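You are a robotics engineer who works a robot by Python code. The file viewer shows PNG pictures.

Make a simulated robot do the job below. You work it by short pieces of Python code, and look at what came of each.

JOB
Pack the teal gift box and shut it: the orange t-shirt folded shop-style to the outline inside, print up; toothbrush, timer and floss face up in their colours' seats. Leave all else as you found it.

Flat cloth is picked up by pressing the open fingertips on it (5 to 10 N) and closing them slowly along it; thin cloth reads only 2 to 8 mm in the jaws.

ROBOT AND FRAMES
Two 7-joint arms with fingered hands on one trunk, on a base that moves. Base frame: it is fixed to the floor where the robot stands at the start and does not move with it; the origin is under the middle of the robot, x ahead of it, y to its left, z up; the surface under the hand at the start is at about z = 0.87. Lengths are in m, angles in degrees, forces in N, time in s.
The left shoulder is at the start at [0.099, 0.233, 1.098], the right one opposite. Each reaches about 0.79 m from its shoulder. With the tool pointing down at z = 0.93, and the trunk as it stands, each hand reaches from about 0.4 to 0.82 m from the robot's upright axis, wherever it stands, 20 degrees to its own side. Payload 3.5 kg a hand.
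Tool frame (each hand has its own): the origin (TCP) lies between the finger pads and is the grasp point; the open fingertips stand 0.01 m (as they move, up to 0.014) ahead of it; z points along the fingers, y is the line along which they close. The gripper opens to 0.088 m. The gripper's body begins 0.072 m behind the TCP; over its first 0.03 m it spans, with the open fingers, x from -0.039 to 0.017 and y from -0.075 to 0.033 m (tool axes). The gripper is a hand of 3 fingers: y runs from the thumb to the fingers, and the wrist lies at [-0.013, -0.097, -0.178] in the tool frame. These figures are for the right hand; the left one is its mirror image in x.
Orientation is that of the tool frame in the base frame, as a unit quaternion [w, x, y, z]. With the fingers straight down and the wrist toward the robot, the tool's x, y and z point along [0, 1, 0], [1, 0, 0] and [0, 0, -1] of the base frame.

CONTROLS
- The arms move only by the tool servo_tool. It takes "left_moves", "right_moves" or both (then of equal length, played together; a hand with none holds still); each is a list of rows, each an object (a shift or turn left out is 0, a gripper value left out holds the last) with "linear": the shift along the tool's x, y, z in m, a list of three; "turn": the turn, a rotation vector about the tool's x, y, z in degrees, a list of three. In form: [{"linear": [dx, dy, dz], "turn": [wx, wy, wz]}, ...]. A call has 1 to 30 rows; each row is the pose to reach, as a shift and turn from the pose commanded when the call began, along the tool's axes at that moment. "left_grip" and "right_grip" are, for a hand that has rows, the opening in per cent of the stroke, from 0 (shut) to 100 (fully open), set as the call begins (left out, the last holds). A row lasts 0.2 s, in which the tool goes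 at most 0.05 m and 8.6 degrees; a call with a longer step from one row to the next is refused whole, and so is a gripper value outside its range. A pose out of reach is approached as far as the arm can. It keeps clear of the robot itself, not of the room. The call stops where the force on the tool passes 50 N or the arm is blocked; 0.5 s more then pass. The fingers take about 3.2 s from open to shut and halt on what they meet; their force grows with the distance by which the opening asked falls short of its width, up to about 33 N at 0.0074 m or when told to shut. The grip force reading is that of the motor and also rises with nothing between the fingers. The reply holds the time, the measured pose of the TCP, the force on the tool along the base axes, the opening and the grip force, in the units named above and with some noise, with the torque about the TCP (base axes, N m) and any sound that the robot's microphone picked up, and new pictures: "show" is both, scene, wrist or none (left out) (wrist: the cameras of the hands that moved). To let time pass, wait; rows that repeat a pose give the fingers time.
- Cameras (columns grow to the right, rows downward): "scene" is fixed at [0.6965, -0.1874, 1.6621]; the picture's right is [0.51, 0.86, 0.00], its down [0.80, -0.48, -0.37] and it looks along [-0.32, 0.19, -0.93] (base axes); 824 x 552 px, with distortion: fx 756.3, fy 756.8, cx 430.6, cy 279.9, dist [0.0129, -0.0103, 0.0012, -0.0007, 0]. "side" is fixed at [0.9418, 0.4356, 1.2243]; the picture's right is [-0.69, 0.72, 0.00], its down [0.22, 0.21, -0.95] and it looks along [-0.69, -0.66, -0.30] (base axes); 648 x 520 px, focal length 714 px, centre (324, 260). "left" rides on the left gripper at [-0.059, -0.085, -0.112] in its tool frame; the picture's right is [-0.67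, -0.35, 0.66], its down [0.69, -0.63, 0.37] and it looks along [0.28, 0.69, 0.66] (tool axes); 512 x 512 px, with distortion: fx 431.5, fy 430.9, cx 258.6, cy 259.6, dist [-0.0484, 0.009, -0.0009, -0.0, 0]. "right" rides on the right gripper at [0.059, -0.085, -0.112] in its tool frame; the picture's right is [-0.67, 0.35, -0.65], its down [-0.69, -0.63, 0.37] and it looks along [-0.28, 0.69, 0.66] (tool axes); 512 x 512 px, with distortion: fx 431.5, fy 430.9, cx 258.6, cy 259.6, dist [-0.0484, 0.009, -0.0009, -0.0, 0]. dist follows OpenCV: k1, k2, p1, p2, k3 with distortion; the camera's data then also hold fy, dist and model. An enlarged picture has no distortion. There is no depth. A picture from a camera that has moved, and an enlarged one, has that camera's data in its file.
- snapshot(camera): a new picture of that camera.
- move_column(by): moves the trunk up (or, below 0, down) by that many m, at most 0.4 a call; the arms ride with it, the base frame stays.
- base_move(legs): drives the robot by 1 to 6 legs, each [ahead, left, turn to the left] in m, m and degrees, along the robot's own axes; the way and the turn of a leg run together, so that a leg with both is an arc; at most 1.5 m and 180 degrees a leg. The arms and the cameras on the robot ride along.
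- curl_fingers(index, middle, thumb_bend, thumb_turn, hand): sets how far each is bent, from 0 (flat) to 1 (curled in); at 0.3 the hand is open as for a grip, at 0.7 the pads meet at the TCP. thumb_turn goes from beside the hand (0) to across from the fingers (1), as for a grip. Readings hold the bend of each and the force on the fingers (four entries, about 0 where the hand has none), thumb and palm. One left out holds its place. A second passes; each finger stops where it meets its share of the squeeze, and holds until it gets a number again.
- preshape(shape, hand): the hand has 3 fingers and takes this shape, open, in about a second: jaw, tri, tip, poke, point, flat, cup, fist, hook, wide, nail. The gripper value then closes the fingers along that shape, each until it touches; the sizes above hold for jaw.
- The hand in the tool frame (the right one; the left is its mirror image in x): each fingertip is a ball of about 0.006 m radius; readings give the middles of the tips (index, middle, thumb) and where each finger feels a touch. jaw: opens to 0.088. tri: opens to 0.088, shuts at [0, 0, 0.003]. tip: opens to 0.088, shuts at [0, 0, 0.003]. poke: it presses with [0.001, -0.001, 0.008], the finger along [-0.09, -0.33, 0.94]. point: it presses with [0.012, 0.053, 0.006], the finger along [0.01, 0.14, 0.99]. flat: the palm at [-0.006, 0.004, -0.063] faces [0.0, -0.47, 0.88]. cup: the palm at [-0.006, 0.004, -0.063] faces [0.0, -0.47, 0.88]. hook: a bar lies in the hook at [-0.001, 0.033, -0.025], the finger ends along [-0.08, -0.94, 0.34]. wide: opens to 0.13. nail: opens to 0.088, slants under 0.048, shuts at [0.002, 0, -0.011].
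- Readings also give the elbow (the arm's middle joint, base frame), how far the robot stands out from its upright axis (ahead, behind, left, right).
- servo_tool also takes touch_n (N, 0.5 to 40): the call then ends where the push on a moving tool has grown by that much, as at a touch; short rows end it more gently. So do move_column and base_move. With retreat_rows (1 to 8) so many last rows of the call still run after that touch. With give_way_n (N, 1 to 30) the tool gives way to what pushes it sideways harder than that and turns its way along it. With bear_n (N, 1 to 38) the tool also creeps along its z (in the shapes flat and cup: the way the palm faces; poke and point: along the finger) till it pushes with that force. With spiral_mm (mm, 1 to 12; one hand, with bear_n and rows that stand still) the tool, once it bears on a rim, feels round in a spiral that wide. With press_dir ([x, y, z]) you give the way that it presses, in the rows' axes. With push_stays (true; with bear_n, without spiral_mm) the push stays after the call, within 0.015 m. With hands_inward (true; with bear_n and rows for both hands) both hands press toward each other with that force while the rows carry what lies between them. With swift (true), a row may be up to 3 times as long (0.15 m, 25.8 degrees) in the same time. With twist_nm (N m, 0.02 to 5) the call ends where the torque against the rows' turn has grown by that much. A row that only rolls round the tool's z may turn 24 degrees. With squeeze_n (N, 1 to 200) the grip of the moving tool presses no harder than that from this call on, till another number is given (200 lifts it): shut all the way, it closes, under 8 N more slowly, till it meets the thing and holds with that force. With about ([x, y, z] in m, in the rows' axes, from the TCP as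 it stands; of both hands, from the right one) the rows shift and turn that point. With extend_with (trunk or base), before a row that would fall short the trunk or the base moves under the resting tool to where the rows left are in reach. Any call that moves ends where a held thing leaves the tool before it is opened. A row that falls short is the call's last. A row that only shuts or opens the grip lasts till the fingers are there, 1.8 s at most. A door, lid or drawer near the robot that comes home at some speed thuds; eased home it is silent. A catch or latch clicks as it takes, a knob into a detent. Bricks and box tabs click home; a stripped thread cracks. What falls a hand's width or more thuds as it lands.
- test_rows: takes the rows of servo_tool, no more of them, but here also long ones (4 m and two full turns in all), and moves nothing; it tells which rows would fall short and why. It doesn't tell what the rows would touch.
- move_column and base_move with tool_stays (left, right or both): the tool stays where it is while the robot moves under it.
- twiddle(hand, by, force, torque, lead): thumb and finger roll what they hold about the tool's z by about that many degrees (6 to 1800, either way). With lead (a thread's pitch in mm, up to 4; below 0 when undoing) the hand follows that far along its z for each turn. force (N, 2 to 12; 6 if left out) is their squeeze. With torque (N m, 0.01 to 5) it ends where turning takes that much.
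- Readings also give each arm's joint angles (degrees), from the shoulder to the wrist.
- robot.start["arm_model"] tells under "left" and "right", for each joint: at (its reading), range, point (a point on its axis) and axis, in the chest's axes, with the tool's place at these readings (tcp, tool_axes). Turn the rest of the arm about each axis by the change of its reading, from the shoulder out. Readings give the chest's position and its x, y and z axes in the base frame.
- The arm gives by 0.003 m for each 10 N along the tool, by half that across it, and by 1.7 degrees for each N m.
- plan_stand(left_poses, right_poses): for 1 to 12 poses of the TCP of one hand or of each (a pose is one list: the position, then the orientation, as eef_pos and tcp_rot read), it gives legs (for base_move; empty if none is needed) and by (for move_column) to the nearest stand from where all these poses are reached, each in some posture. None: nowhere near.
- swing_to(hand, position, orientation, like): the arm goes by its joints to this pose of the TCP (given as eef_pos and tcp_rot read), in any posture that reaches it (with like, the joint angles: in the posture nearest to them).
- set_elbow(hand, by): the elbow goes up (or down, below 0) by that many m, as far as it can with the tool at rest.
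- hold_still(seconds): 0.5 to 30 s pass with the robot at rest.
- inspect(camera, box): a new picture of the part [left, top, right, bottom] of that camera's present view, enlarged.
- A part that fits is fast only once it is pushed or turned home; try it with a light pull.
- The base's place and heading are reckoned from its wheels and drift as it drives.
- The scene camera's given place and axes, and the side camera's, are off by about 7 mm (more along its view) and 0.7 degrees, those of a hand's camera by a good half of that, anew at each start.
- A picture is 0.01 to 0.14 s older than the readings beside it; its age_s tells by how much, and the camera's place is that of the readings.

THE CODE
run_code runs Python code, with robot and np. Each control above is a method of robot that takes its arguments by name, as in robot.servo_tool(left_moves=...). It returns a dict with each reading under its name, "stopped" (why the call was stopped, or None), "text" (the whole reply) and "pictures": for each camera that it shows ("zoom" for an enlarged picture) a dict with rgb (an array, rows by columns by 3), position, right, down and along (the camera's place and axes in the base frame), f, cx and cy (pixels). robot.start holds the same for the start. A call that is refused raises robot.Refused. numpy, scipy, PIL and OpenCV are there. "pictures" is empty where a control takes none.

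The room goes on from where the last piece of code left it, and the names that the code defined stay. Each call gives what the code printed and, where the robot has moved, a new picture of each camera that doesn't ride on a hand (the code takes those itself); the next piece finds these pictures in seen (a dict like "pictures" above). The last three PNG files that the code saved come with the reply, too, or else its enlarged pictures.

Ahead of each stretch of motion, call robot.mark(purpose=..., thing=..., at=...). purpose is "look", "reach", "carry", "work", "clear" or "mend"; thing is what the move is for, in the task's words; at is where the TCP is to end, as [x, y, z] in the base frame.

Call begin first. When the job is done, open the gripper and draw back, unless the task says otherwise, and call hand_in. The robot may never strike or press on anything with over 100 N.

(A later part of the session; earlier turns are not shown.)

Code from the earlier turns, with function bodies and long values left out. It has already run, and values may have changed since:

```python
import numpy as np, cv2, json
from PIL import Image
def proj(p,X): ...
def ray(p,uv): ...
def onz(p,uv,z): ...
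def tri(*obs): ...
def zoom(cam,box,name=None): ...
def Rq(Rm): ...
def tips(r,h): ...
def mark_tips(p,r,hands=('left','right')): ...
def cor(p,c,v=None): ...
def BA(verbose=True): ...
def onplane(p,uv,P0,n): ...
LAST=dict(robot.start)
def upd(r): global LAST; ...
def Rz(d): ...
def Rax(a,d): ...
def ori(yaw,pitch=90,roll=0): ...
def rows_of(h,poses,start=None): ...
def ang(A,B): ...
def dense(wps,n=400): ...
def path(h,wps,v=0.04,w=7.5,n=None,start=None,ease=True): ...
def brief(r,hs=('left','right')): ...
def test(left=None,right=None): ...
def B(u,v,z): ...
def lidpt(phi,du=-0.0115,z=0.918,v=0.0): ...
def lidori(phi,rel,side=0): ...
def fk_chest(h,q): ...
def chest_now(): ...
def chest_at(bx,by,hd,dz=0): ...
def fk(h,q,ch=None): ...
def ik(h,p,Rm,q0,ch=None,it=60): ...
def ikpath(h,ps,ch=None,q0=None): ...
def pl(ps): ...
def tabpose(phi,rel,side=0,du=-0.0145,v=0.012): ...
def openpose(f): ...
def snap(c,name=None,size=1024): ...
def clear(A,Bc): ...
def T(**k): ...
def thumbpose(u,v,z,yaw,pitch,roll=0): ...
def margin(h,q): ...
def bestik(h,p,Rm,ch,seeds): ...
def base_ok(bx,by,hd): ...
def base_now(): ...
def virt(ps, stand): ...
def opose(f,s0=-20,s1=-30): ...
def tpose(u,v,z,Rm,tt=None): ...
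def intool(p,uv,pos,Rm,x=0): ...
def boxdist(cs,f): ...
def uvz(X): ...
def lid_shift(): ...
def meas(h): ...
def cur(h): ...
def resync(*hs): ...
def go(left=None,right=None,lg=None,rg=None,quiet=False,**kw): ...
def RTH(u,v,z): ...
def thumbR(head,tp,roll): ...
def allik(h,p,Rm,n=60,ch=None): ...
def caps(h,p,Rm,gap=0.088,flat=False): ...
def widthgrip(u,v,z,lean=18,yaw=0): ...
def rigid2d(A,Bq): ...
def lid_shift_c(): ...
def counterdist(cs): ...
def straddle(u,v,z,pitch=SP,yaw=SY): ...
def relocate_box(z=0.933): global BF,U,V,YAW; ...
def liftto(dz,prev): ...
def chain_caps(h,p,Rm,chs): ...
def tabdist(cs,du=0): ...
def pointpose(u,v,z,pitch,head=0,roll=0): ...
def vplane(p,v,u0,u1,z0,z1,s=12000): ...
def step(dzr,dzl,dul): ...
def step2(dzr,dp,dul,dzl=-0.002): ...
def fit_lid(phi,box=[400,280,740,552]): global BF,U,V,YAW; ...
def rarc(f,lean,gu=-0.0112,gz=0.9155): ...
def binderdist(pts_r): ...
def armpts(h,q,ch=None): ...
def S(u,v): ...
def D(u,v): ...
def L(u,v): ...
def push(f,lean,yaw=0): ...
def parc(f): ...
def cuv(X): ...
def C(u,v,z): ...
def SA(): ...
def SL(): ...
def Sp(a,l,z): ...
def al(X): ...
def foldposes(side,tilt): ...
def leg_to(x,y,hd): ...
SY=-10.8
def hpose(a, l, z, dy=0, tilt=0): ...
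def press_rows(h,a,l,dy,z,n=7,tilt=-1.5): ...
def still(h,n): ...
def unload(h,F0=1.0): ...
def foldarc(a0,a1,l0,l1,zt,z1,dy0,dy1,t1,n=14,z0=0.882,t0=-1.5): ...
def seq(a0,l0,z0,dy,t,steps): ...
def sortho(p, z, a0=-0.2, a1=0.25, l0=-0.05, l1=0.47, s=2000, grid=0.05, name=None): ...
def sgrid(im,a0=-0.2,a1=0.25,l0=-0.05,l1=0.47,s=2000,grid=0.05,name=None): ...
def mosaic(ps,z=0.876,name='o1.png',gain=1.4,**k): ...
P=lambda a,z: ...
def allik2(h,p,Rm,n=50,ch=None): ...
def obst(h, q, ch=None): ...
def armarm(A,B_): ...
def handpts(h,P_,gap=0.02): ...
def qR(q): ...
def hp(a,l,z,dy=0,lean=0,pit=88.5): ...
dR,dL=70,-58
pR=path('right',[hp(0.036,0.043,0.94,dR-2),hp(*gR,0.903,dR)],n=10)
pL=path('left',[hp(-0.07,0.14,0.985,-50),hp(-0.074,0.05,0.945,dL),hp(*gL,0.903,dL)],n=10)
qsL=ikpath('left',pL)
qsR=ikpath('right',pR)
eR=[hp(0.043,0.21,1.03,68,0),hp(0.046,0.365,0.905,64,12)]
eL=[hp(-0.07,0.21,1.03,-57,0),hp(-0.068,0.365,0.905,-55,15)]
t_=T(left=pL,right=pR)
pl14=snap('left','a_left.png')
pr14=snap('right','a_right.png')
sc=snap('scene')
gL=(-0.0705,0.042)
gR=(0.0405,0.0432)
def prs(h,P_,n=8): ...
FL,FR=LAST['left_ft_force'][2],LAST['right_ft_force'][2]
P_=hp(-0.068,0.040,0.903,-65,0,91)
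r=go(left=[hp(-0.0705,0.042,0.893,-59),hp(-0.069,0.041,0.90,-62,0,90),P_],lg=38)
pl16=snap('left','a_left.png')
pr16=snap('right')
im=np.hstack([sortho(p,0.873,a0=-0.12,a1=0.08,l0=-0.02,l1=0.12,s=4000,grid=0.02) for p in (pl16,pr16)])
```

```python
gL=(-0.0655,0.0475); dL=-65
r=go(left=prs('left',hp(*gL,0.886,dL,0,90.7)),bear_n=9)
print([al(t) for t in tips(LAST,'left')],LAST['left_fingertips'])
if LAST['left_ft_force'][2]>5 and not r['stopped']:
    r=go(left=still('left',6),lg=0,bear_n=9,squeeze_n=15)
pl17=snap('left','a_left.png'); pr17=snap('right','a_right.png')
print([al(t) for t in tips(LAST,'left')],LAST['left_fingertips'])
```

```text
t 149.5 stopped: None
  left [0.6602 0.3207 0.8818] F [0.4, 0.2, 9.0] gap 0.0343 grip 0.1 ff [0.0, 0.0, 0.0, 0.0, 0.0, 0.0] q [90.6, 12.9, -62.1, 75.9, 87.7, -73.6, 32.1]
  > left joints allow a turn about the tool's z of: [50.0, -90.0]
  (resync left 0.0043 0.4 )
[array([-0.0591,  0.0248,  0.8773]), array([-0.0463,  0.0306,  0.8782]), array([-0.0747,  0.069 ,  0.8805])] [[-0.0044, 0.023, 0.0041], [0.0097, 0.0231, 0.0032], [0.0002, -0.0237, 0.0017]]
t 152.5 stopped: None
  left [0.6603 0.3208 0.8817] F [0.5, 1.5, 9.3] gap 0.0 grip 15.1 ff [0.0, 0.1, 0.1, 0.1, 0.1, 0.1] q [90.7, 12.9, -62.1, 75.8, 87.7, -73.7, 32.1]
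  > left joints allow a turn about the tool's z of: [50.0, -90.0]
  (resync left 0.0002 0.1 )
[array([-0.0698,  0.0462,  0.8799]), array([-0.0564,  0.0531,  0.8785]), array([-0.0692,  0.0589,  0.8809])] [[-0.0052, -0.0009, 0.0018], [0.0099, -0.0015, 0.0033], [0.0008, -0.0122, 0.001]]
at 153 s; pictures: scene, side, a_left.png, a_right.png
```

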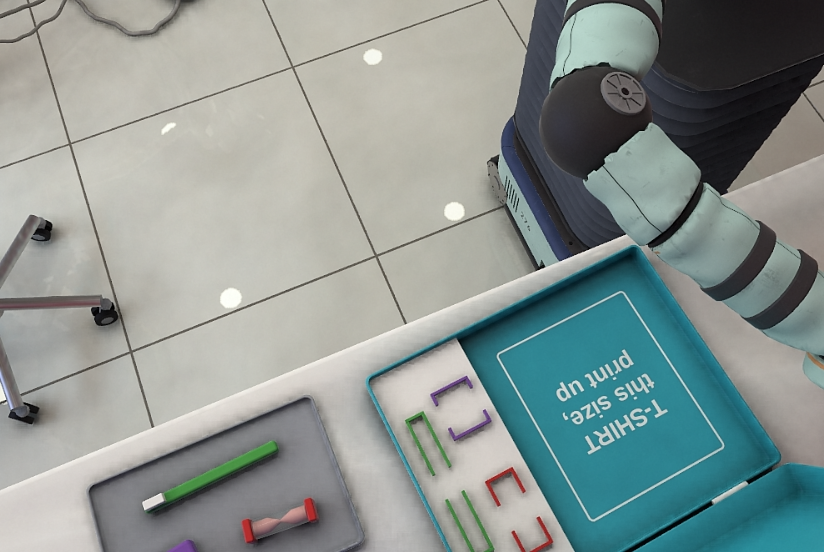

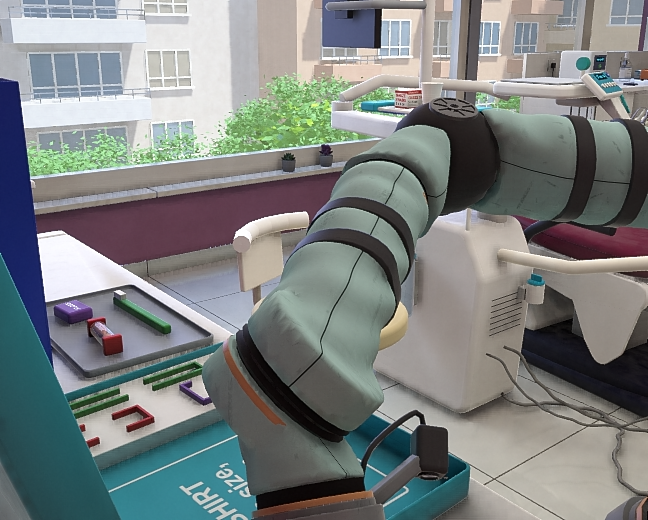

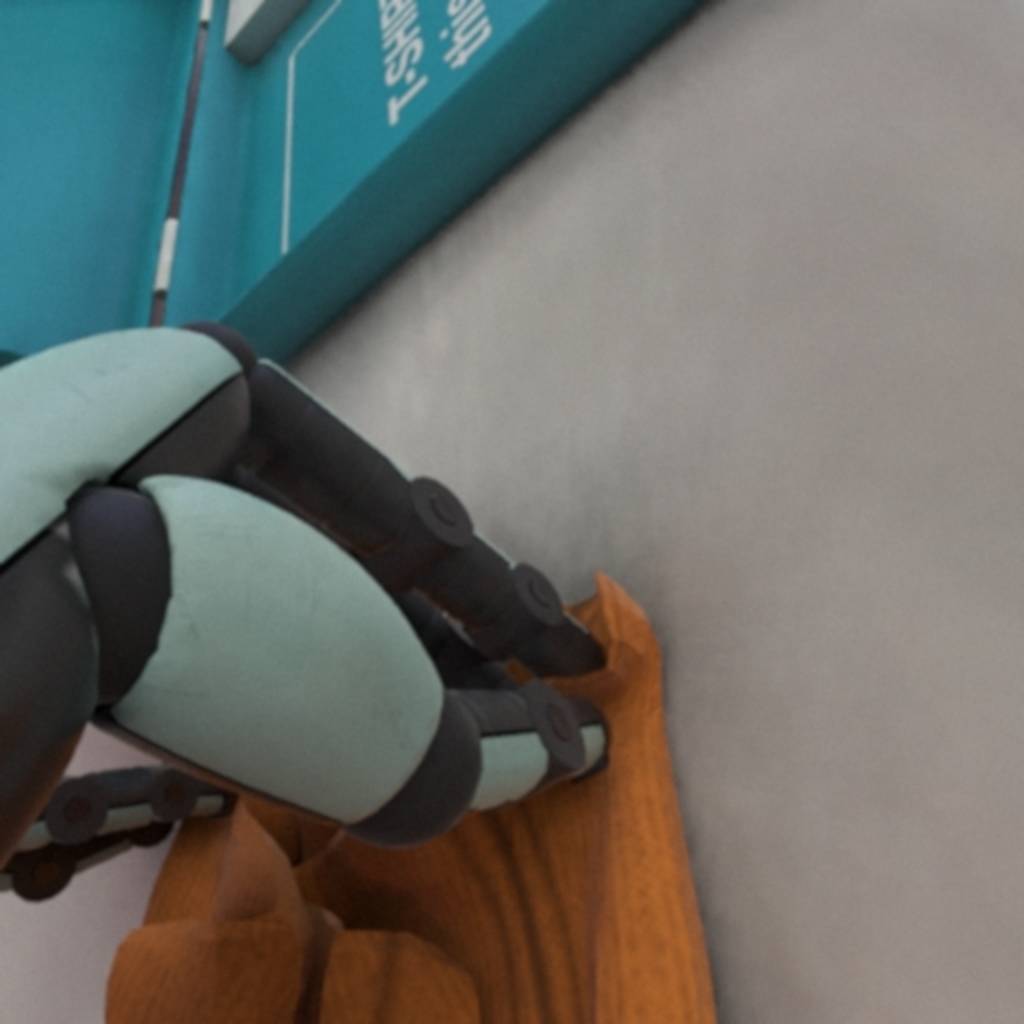

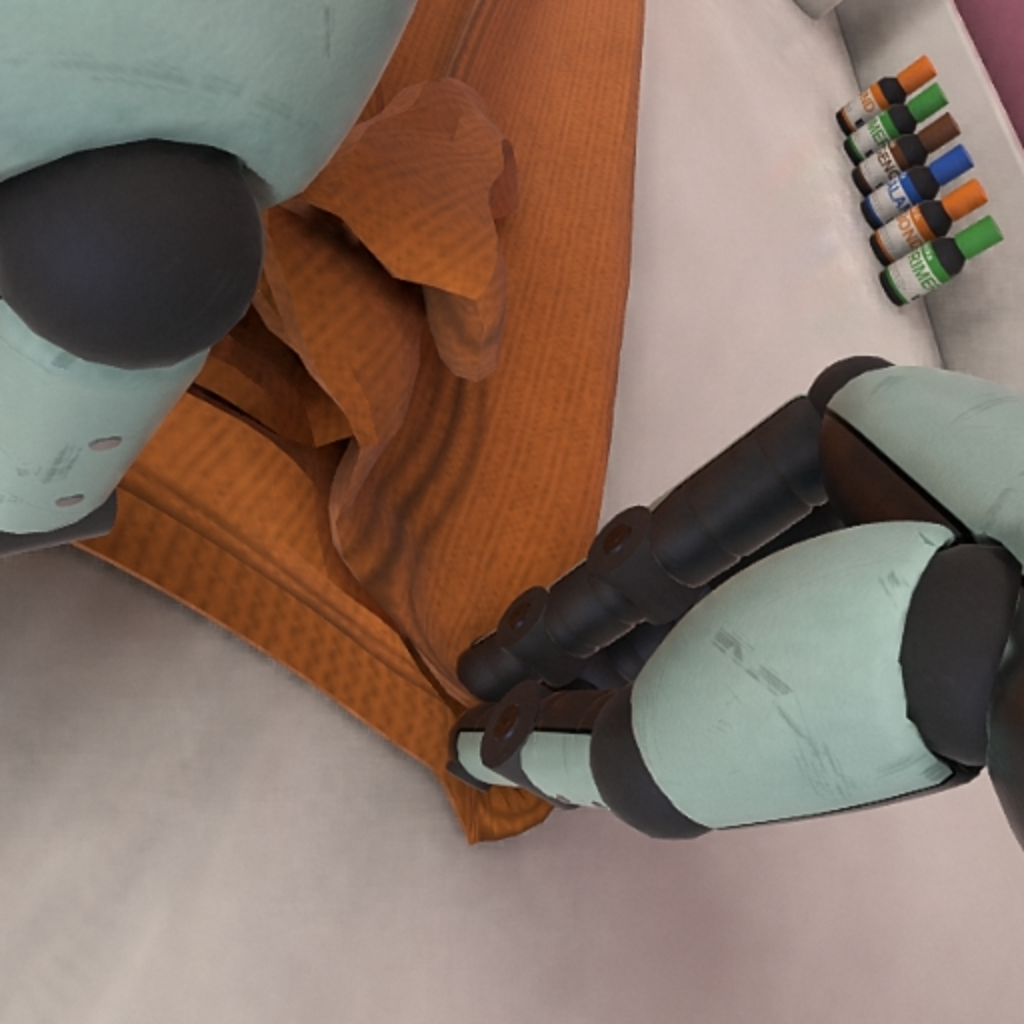

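```python
unload('left'); unload('right')
def half(dl,dz,f):
    # f: share of the way, for the turn of the hands
    Lp=hp(gL[0]+0.018*dl,gL[1]+dl,0.882+dz,dL+9*f,15*max(0,2*f-1),90.7-0.7*f)
    Rp=hp(gR[0]+0.018*dl-0.001*min(1,dl/0.03),gR[1]+dl,0.882+dz,dR-5*f,13*max(0,2*f-1),88.5+1.5*f)
    return Lp,Rp
st1=[(0.001,0.007),(0.007,0.02),(0.02,0.038),(0.038,0.058),(0.058,0.078),(0.072,0.091)]
rows=[half(dl,dz,dl/0.31) for dl,dz in st1]
robot.mark(purpose='work',thing='orange t-shirt: fold the collar end over to the hem',at=list(map(float,Sp(0.046,0.365,0.905))))
r=go(left=[x[0] for x in rows],right=[x[1] for x in rows])
pl18=snap('left','a_left.png'); pr18=snap('right','a_right.png')
```

```text
t 154.4 stopped: None
  left [0.6752 0.3904 0.9717] F [1.0, 1.3, -0.8] gap 0.0 grip 14.6 ff [0.1, 0.1, 0.0, 0.0, 0.1, 0.1] q [94.9, 27.9, -56.7, 90.0, 99.8, -82.4, 38.6]
  right [0.777  0.3665 0.9713] F [-1.3, 1.1, -0.5] gap 0.0 grip 15.4 ff [0.0, 0.1, 0.0, 0.0, 0.0, 0.0] q [110.5, 59.6, -93.9, 80.8, 144.0, -55.9, -19.4]
  > left joints allow a turn about the tool's z of: [80.0, -110.0]
  > right joints allow a turn about the tool's z of: [60.0, -60.0]
at 155 s; pictures: scene, side, a_left.png, a_right.png
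```

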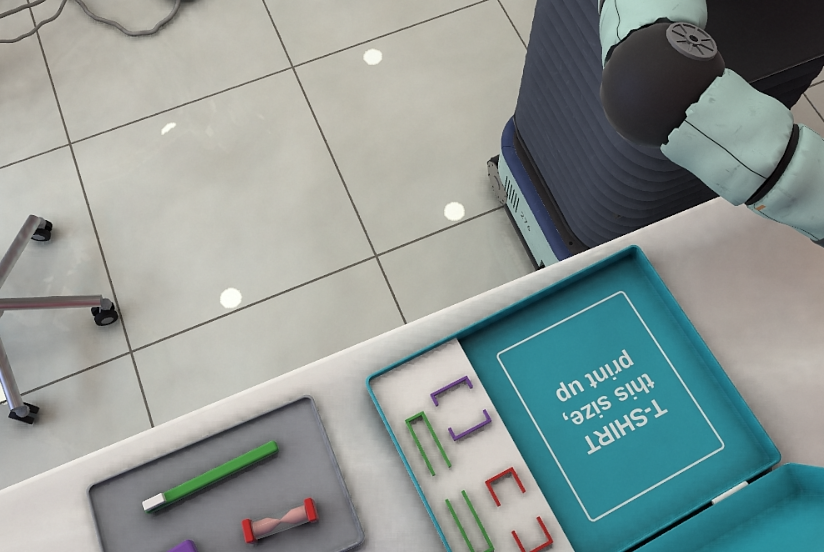

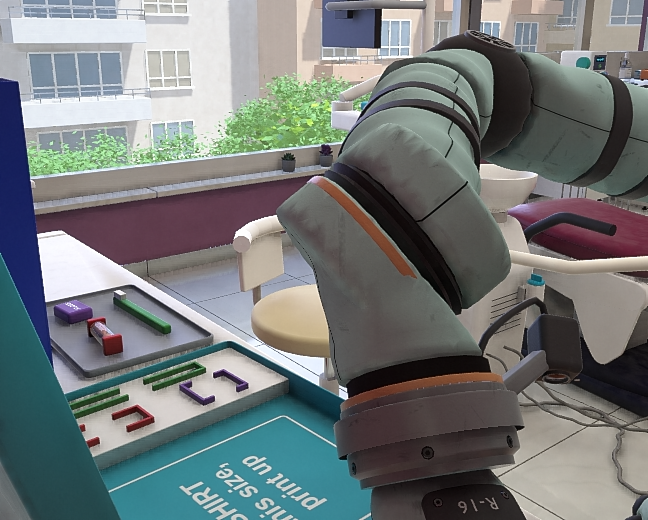

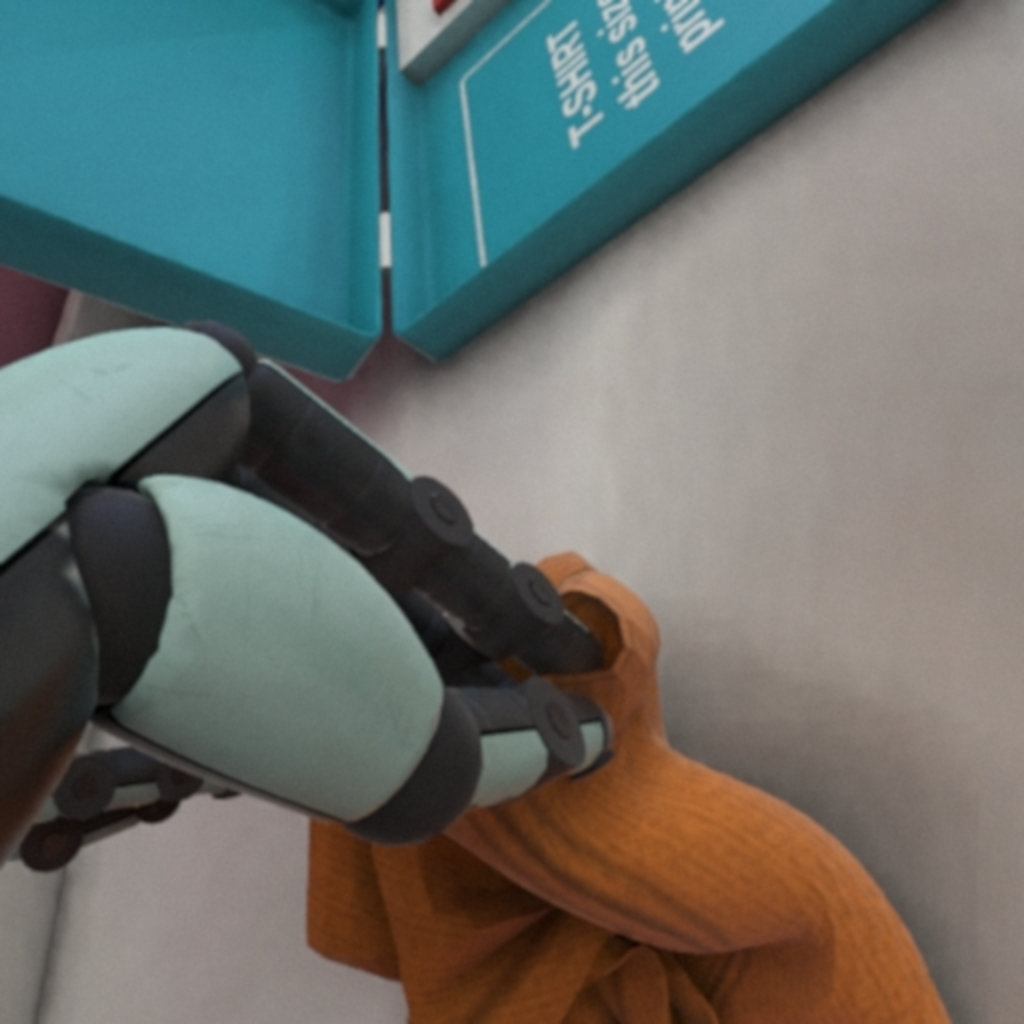

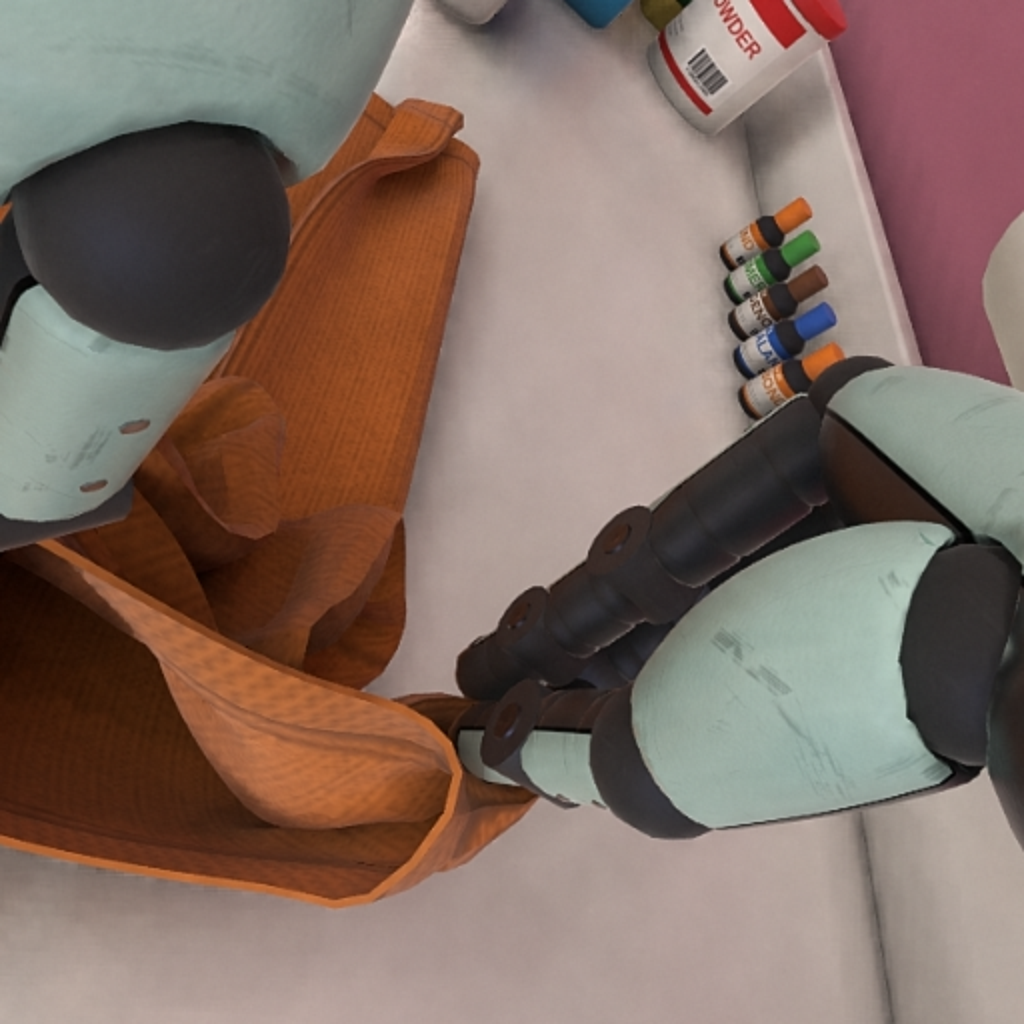

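```python
z1=cor(zoom('right',[170,290,330,450],'a_z.png'),'right'); z2=cor(zoom('left',[40,340,220,512],'a_z2.png'),'left')
for n in ('a_z.png','a_z2.png'):
    im=np.array(Image.open(n)).astype(float); Image.fromarray(np.clip(255*(im/255)**0.65,0,255).astype(np.uint8)).resize((900,int(900*im.shape[0]/im.shape[1])),Image.BICUBIC).save(n)
print(LAST['right_fingertips'],[al(t) for t in tips(LAST,'right')],[al(t) for t in tips(LAST,'left')])
print(al(pr18['position']),al(pl18['position']))
print('hem',al(onz(pr18,L(478,160),0.878)),al(onz(pr18,L(372,93),0.874)), 'far fold',[al(onz(pr18,L(*uv),0.88)) for uv in [(440,350),(405,510)]])
print([l for l in LAST['text'].split('\n') if 'touch' in l or 'feel' in l])
```

```text
[[0.005, 0.0032, 0.0041], [-0.01, 0.0006, 0.0025], [-0.0002, -0.0079, 0.0037]] [array([0.0378, 0.1191, 0.9673]), array([0.0509, 0.1113, 0.9688]), array([0.0387, 0.1069, 0.9674])] [array([-0.0682,  0.1171,  0.9699]), array([-0.0552,  0.1257,  0.9688]), array([-0.068 ,  0.1299,  0.9708])]
[-0.0492  0.0571  1.078 ] [-0.1513  0.1676  1.0817]
hem [0.0691 0.4054 0.878 ] [0.0152 0.4    0.874 ] far fold [array([0.0663, 0.2815, 0.88  ]), array([0.0641, 0.2091, 0.88  ])]
[]
at 155 s; pictures: a_z.png, a_z2.png
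```

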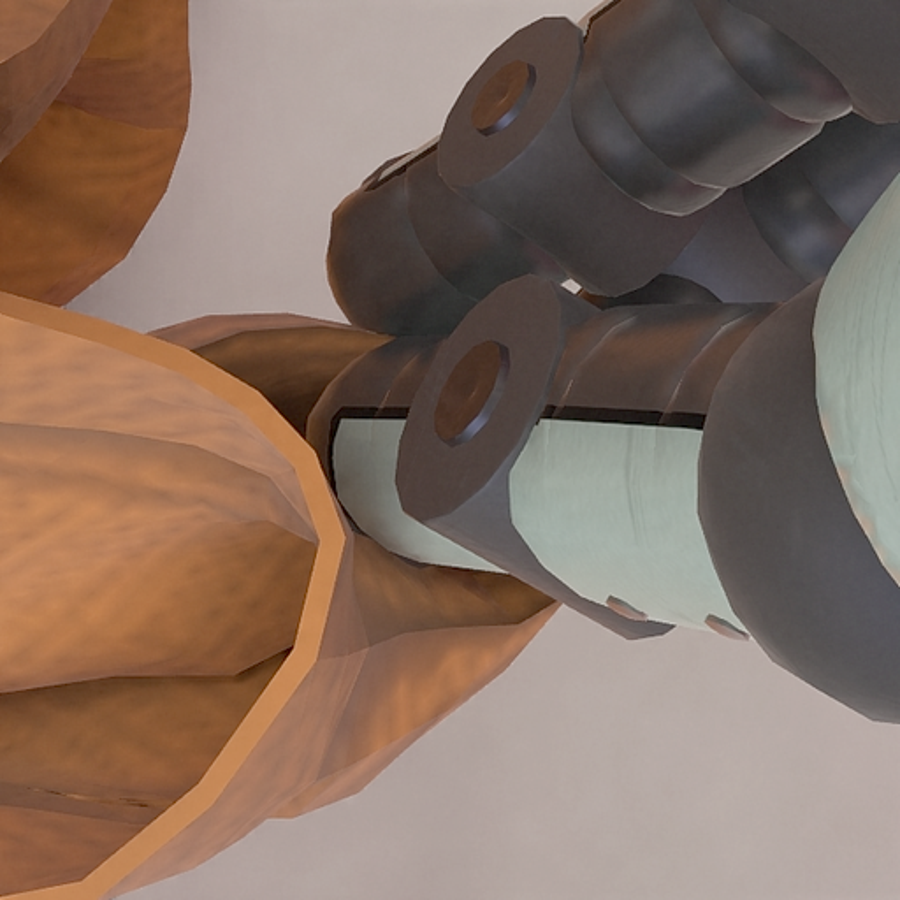

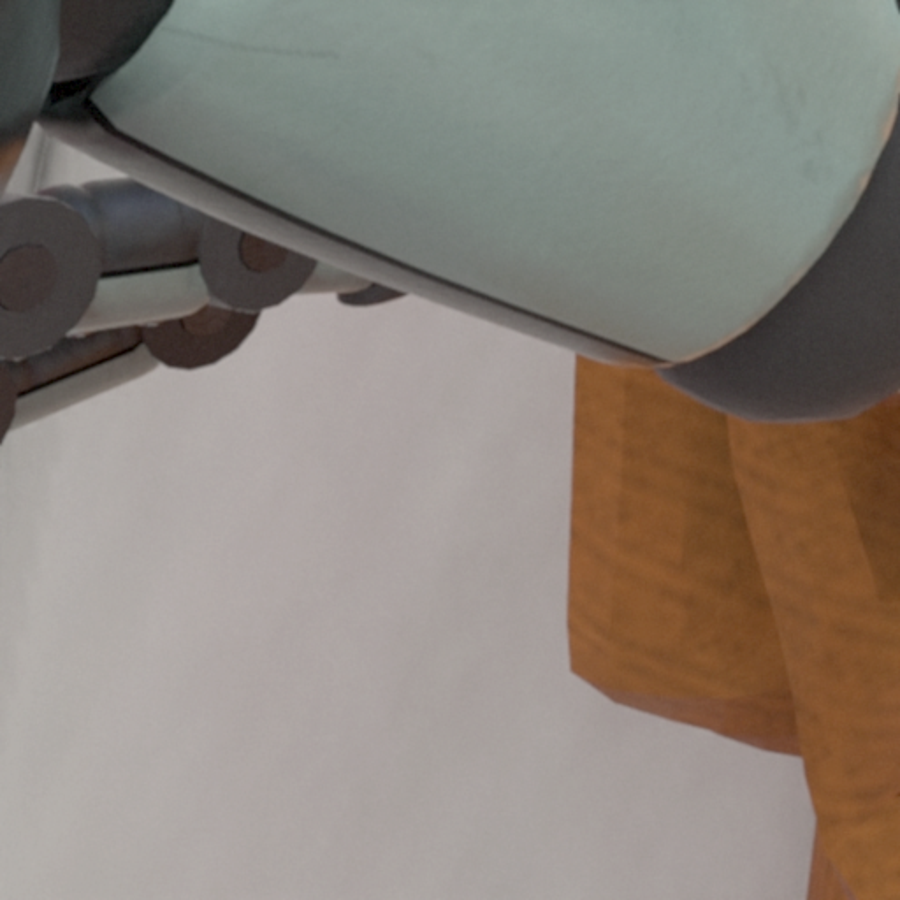

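```python
st2=[(0.086,0.104),(0.106,0.122),(0.129,0.139),(0.155,0.147),(0.181,0.142),(0.206,0.127),(0.229,0.108),(0.251,0.088),(0.271,0.069),(0.288,0.052),(0.302,0.039),(0.311,0.031),(0.315,0.027)]
aL=[];aR=[]
for dl,dz in st2:
    f=dl/0.315; k=(dl-0.072)/(0.315-0.072)
    aL.append(half(dl-0.009*k,dz,f)[0]); aR.append(half(dl+0.009*k,dz,f)[1])
t_=T(left=aL,right=aR); print(t_)
qsL=ikpath('left',aL); qsR=ikpath('right',aR)
print([armarm(armpts('left',a[0]),armpts('right',b[0])) for a,b in zip(qsL,qsR)],obst('left',qsL[-1][0]),qsR[-1])
assert t_.startswith('every')
r=go(left=aL,right=aR)
pl19=snap('left','a_left.png'); pr19=snap('right','a_right.png')
print(al(meas('left')[0]),al(meas('right')[0]))
mosaic([pl19,pr19],z=0.885,a0=-0.15,a1=0.15,l0=0.1,l1=0.5,s=2600)
```

```text
right hand would fall short: row 13 (row 13: the arm would meet the robot's body; short by 0.004 m and 0.0 degrees; the last pose is in reach with the trunk moved by -0.1 m; with extend_with the robot looks for a place from which the rows are in reach)
[np.float64(0.032), np.float64(0.03), np.float64(0.028), np.float64(0.026), np.float64(0.025), np.float64(0.023), np.float64(0.022), np.float64(0.021), np.float64(0.02), np.float64(0.019), np.float64(0.019), np.float64(0.019), np.float64(0.018)] {'roll': 0.244, 'spray': 0.067, 'lid': 0.403, 'low': 0.02, 'binder': 0.772} (array([113.0486,  -4.899 , -99.1399,  11.2112, 145.6186, -73.38  ,
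        -7.9645]), np.float64(0.0006923648669247514))
Traceback (most recent call last):
  File "code116", line 9, in <module>
    assert t_.startswith('every')
           ~~~~~~~~~~~~~^^^^^^^^^
AssertionError
at 155 s; pictures: scene, side
```

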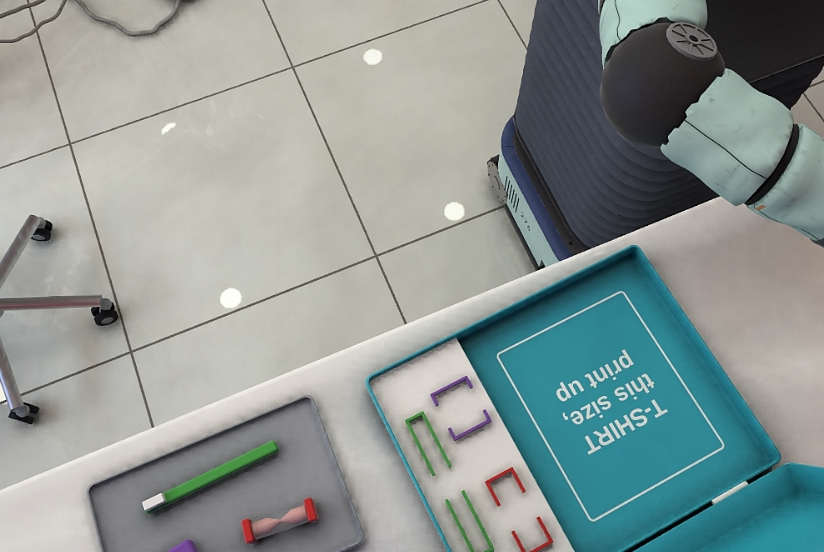

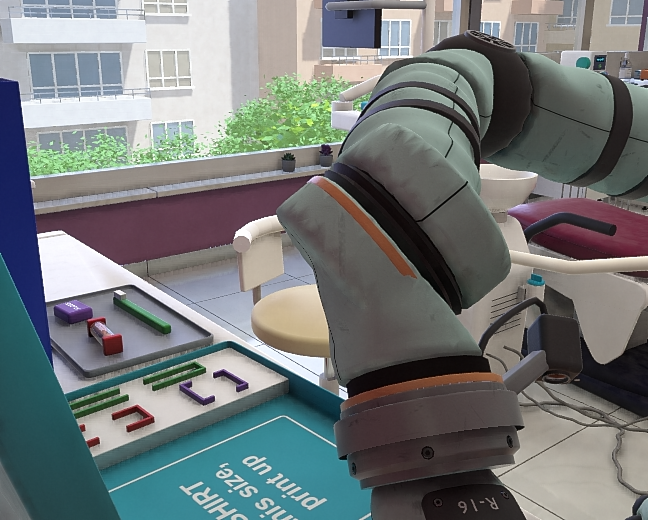

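```python
def half(dl,dz,f):
    Lp=hp(gL[0]+0.018*dl,gL[1]+dl,0.882+dz,dL+9*f,15*max(0,2*f-1),90.7-0.7*f)
    Rp=hp(gR[0]+0.018*dl-0.001*min(1,dl/0.03),gR[1]+dl,0.882+dz,dR-8*f,2*max(0,2*f-1),88.5)
    return Lp,Rp
aL=[];aR=[]
for dl,dz in st2:
    f=dl/0.315; k=(dl-0.072)/(0.315-0.072)
    aL.append(half(dl-0.009*k,dz,f)[0]); aR.append(half(dl+0.009*k,dz,f)[1])
t_=T(left=aL,right=aR); print(t_)
qsL=ikpath('left',aL); qsR=ikpath('right',aR)
print([armarm(armpts('left',a[0]),armpts('right',b[0])) for a,b in zip(qsL,qsR)],obst('left',qsL[-1][0]),qsR[-1])
assert t_.startswith('every')
r=go(left=aL,right=aR)
pl19=snap('left','a_left.png'); pr19=snap('right','a_right.png')
print(al(meas('left')[0]),al(meas('right')[0]))
mosaic([pl19,pr19],z=0.885,a0=-0.15,a1=0.15,l0=0.1,l1=0.5,s=2600)
```

```text
every row is in reach
[np.float64(0.031), np.float64(0.029), np.float64(0.027), np.float64(0.024), np.float64(0.024), np.float64(0.024), np.float64(0.024), np.float64(0.024), np.float64(0.024), np.float64(0.025), np.float64(0.025), np.float64(0.024), np.float64(0.024)] {'roll': 0.244, 'spray': 0.067, 'lid': 0.403, 'low': 0.02, 'binder': 0.772} (array([ 113.9894,   13.6221, -101.1137,   45.6045,  136.9811,  -47.4668,
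         -0.821 ]), np.float64(0.0001655207165193653))
t 158.5 stopped: None
  left [0.7224 0.6199 0.9067] F [0.2, 2.0, 0.0] gap 0.0 grip 15.8 ff [0.1, 0.0, 0.1, 0.0, 0.0, 0.0] q [56.9, 61.2, -35.4, 108.9, 107.6, -64.5, 10.3]
  right [0.8296 0.6133 0.906 ] F [-0.7, 0.2, -0.3] gap 0.0 grip 14.9 ff [0.1, 0.0, 0.0, 0.1, 0.0, 0.0] q [114.2, 14.9, -100.9, 47.9, 135.6, -46.6, 0.1]
  > left joints allow a turn about the tool's z of: [80.0, -110.0]
  > right joints allow a turn about the tool's z of: [30.0, -20.0]
  (resync right 0.0034 0.1 )
[-0.0598  0.3529  0.9067] [0.0467 0.3666 0.906 ]
at 159 s; pictures: scene, side, a_left.png, a_right.png, o1.png
```

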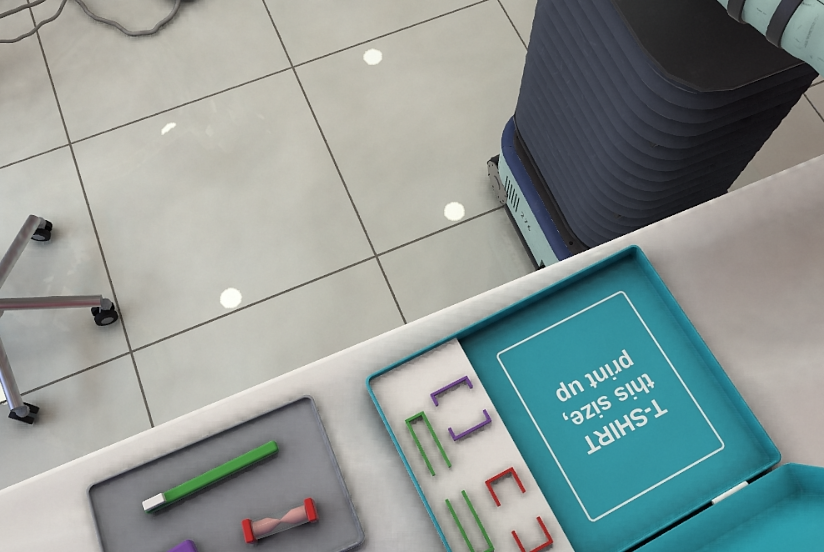

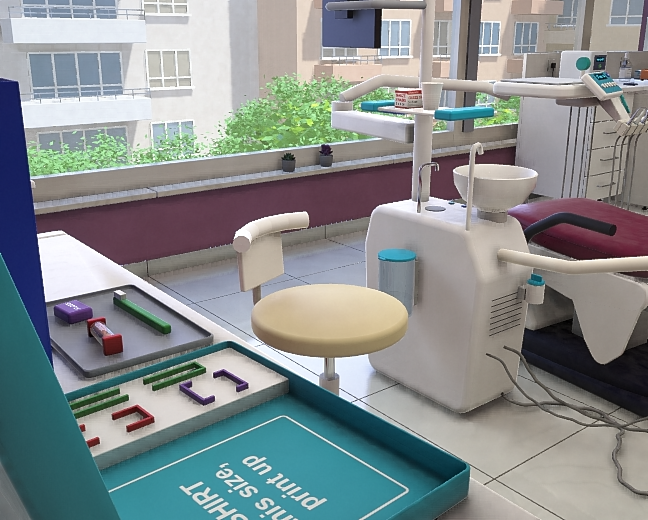

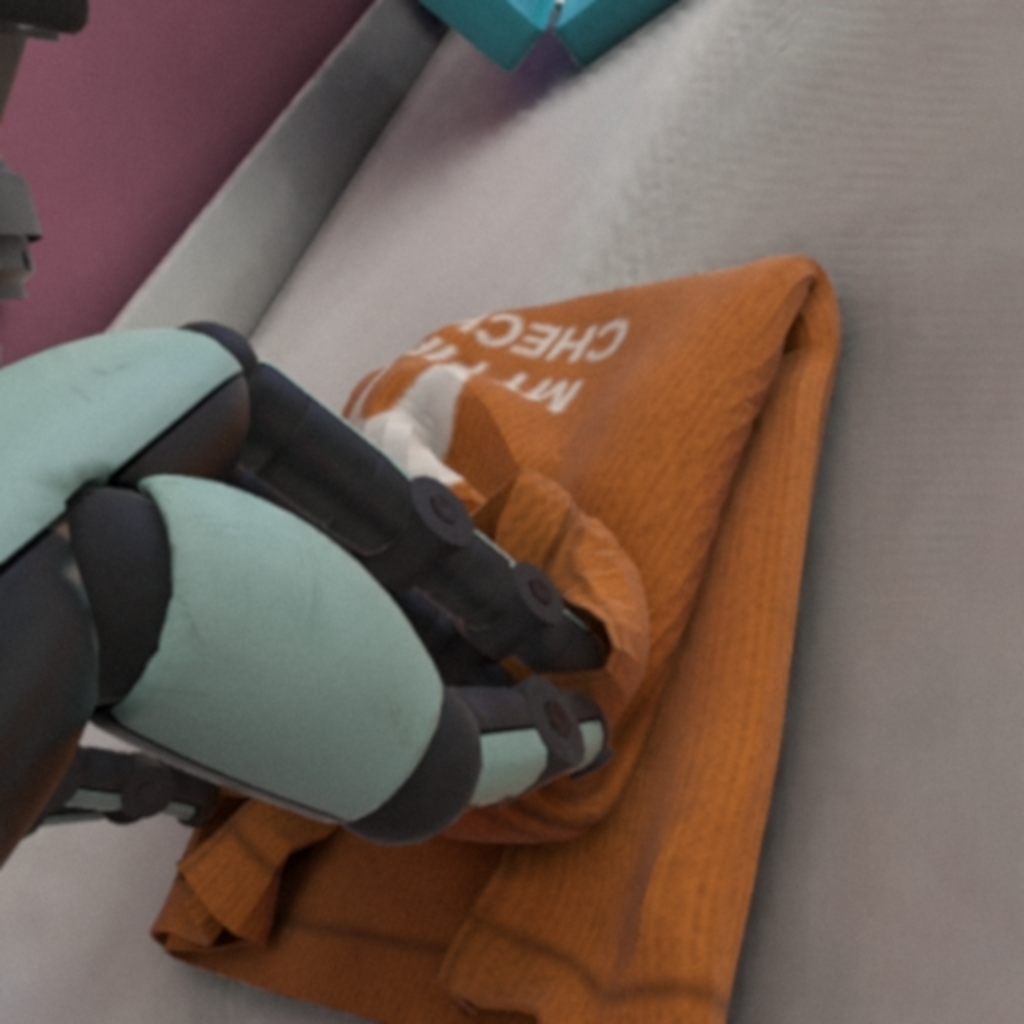

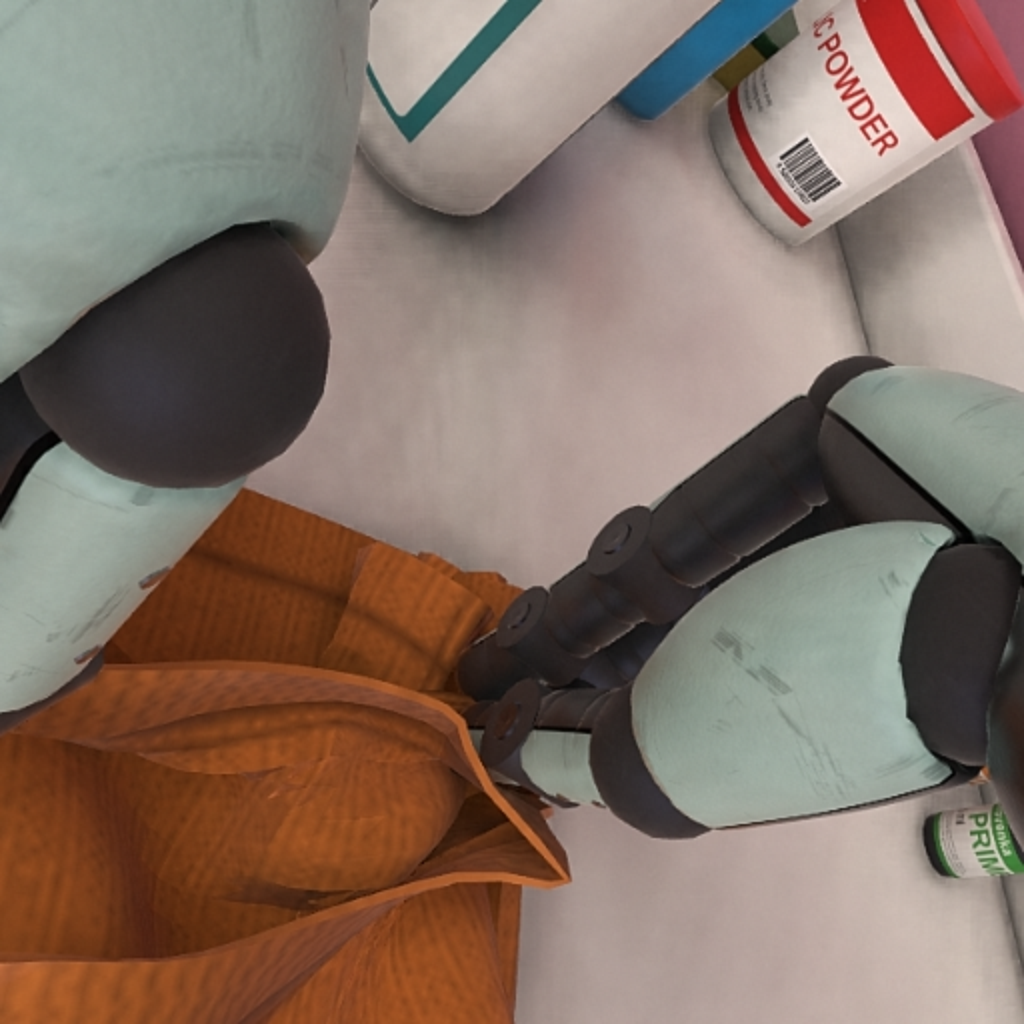

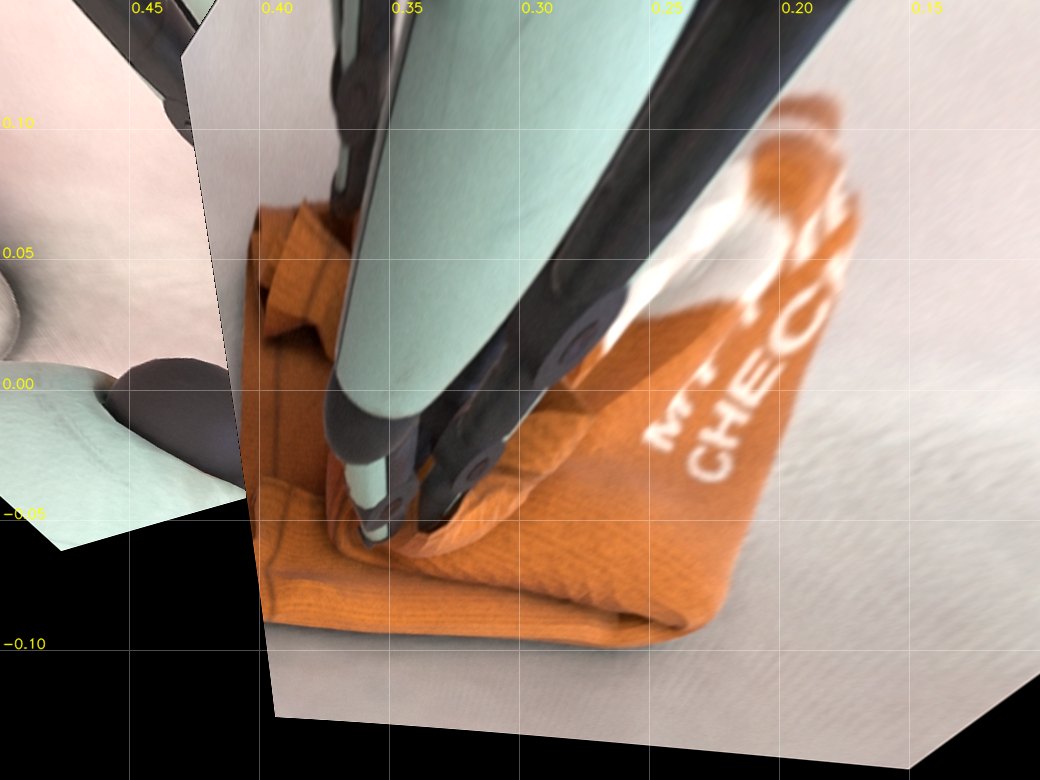

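```python
stp=[(0.004,-0.003),(0.009,-0.006),(0.015,-0.007),(0.022,-0.006),(0.028,-0.002),(0.032,0.008),(0.033,0.025),(0.030,0.05),(0.018,0.08),(-0.005,0.102),(-0.03,0.112),(-0.04,0.114)]
sL=[hp(-0.060,0.3535+dl,0.908+dz,-56,15*min(1,1-(i-6)/5),90) for i,(dl,dz) in enumerate(stp)]
sR=[hp(0.046,0.3666+dl*(1 if i<8 else 1)-0.012*max(0,i-7),0.906+dz,62,2*min(1,1-(i-6)/5),88.5) for i,(dl,dz) in enumerate(stp)]
t_=T(left=sL,right=sR); print(t_)
qsL=ikpath('left',sL); qsR=ikpath('right',sR)
print([armarm(armpts('left',a[0]),armpts('right',b[0])) for a,b in zip(qsL,qsR)],[obst('left',q)['spray'] for q,e in qsL])
assert t_.startswith('every')
robot.mark(purpose='clear',thing='orange t-shirt: half fold',at=list(map(float,sR[-1][0])))
r=go(left=sL,right=sR,lg=22,rg=22)
pl20=snap('left','a_left.png'); pr20=snap('right','a_right.png')
mosaic([pr20,pl20],z=0.89,a0=-0.15,a1=0.15,l0=0.1,l1=0.5,s=2600)
```

```text
every row is in reach
[np.float64(0.023), np.float64(0.023), np.float64(0.023), np.float64(0.023), np.float64(0.023), np.float64(0.023), np.float64(0.023), np.float64(0.021), np.float64(0.027), np.float64(0.034), np.float64(0.041), np.float64(0.047)] [0.064, 0.061, 0.058, 0.055, 0.054, 0.055, 0.058, 0.073, 0.091, 0.114, 0.129, 0.135]
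t 161.7 stopped: None
  left [0.7156 0.5813 1.0207] F [0.6, 0.9, -0.7] gap 0.0209 grip 0.1 ff [0.0, 0.0, 0.0, 0.0, 0.0, 0.0] q [87.2, 59.4, -46.6, 106.7, 115.4, -86.1, 33.6]
  right [0.8116 0.5268 1.0202] F [0.5, 2.1, -0.6] gap 0.0202 grip 0.0 ff [0.0, 0.0, 0.0, 0.1, 0.0, 0.0] q [120.5, 36.4, -93.8, 66.2, 136.8, -56.1, 4.6]
  > left joints allow a turn about the tool's z of: [70.0, -130.0]
  > right joints allow a turn about the tool's z of: [80.0, -40.0]
at 162 s; pictures: scene, side, a_left.png, a_right.png, o1.png
```

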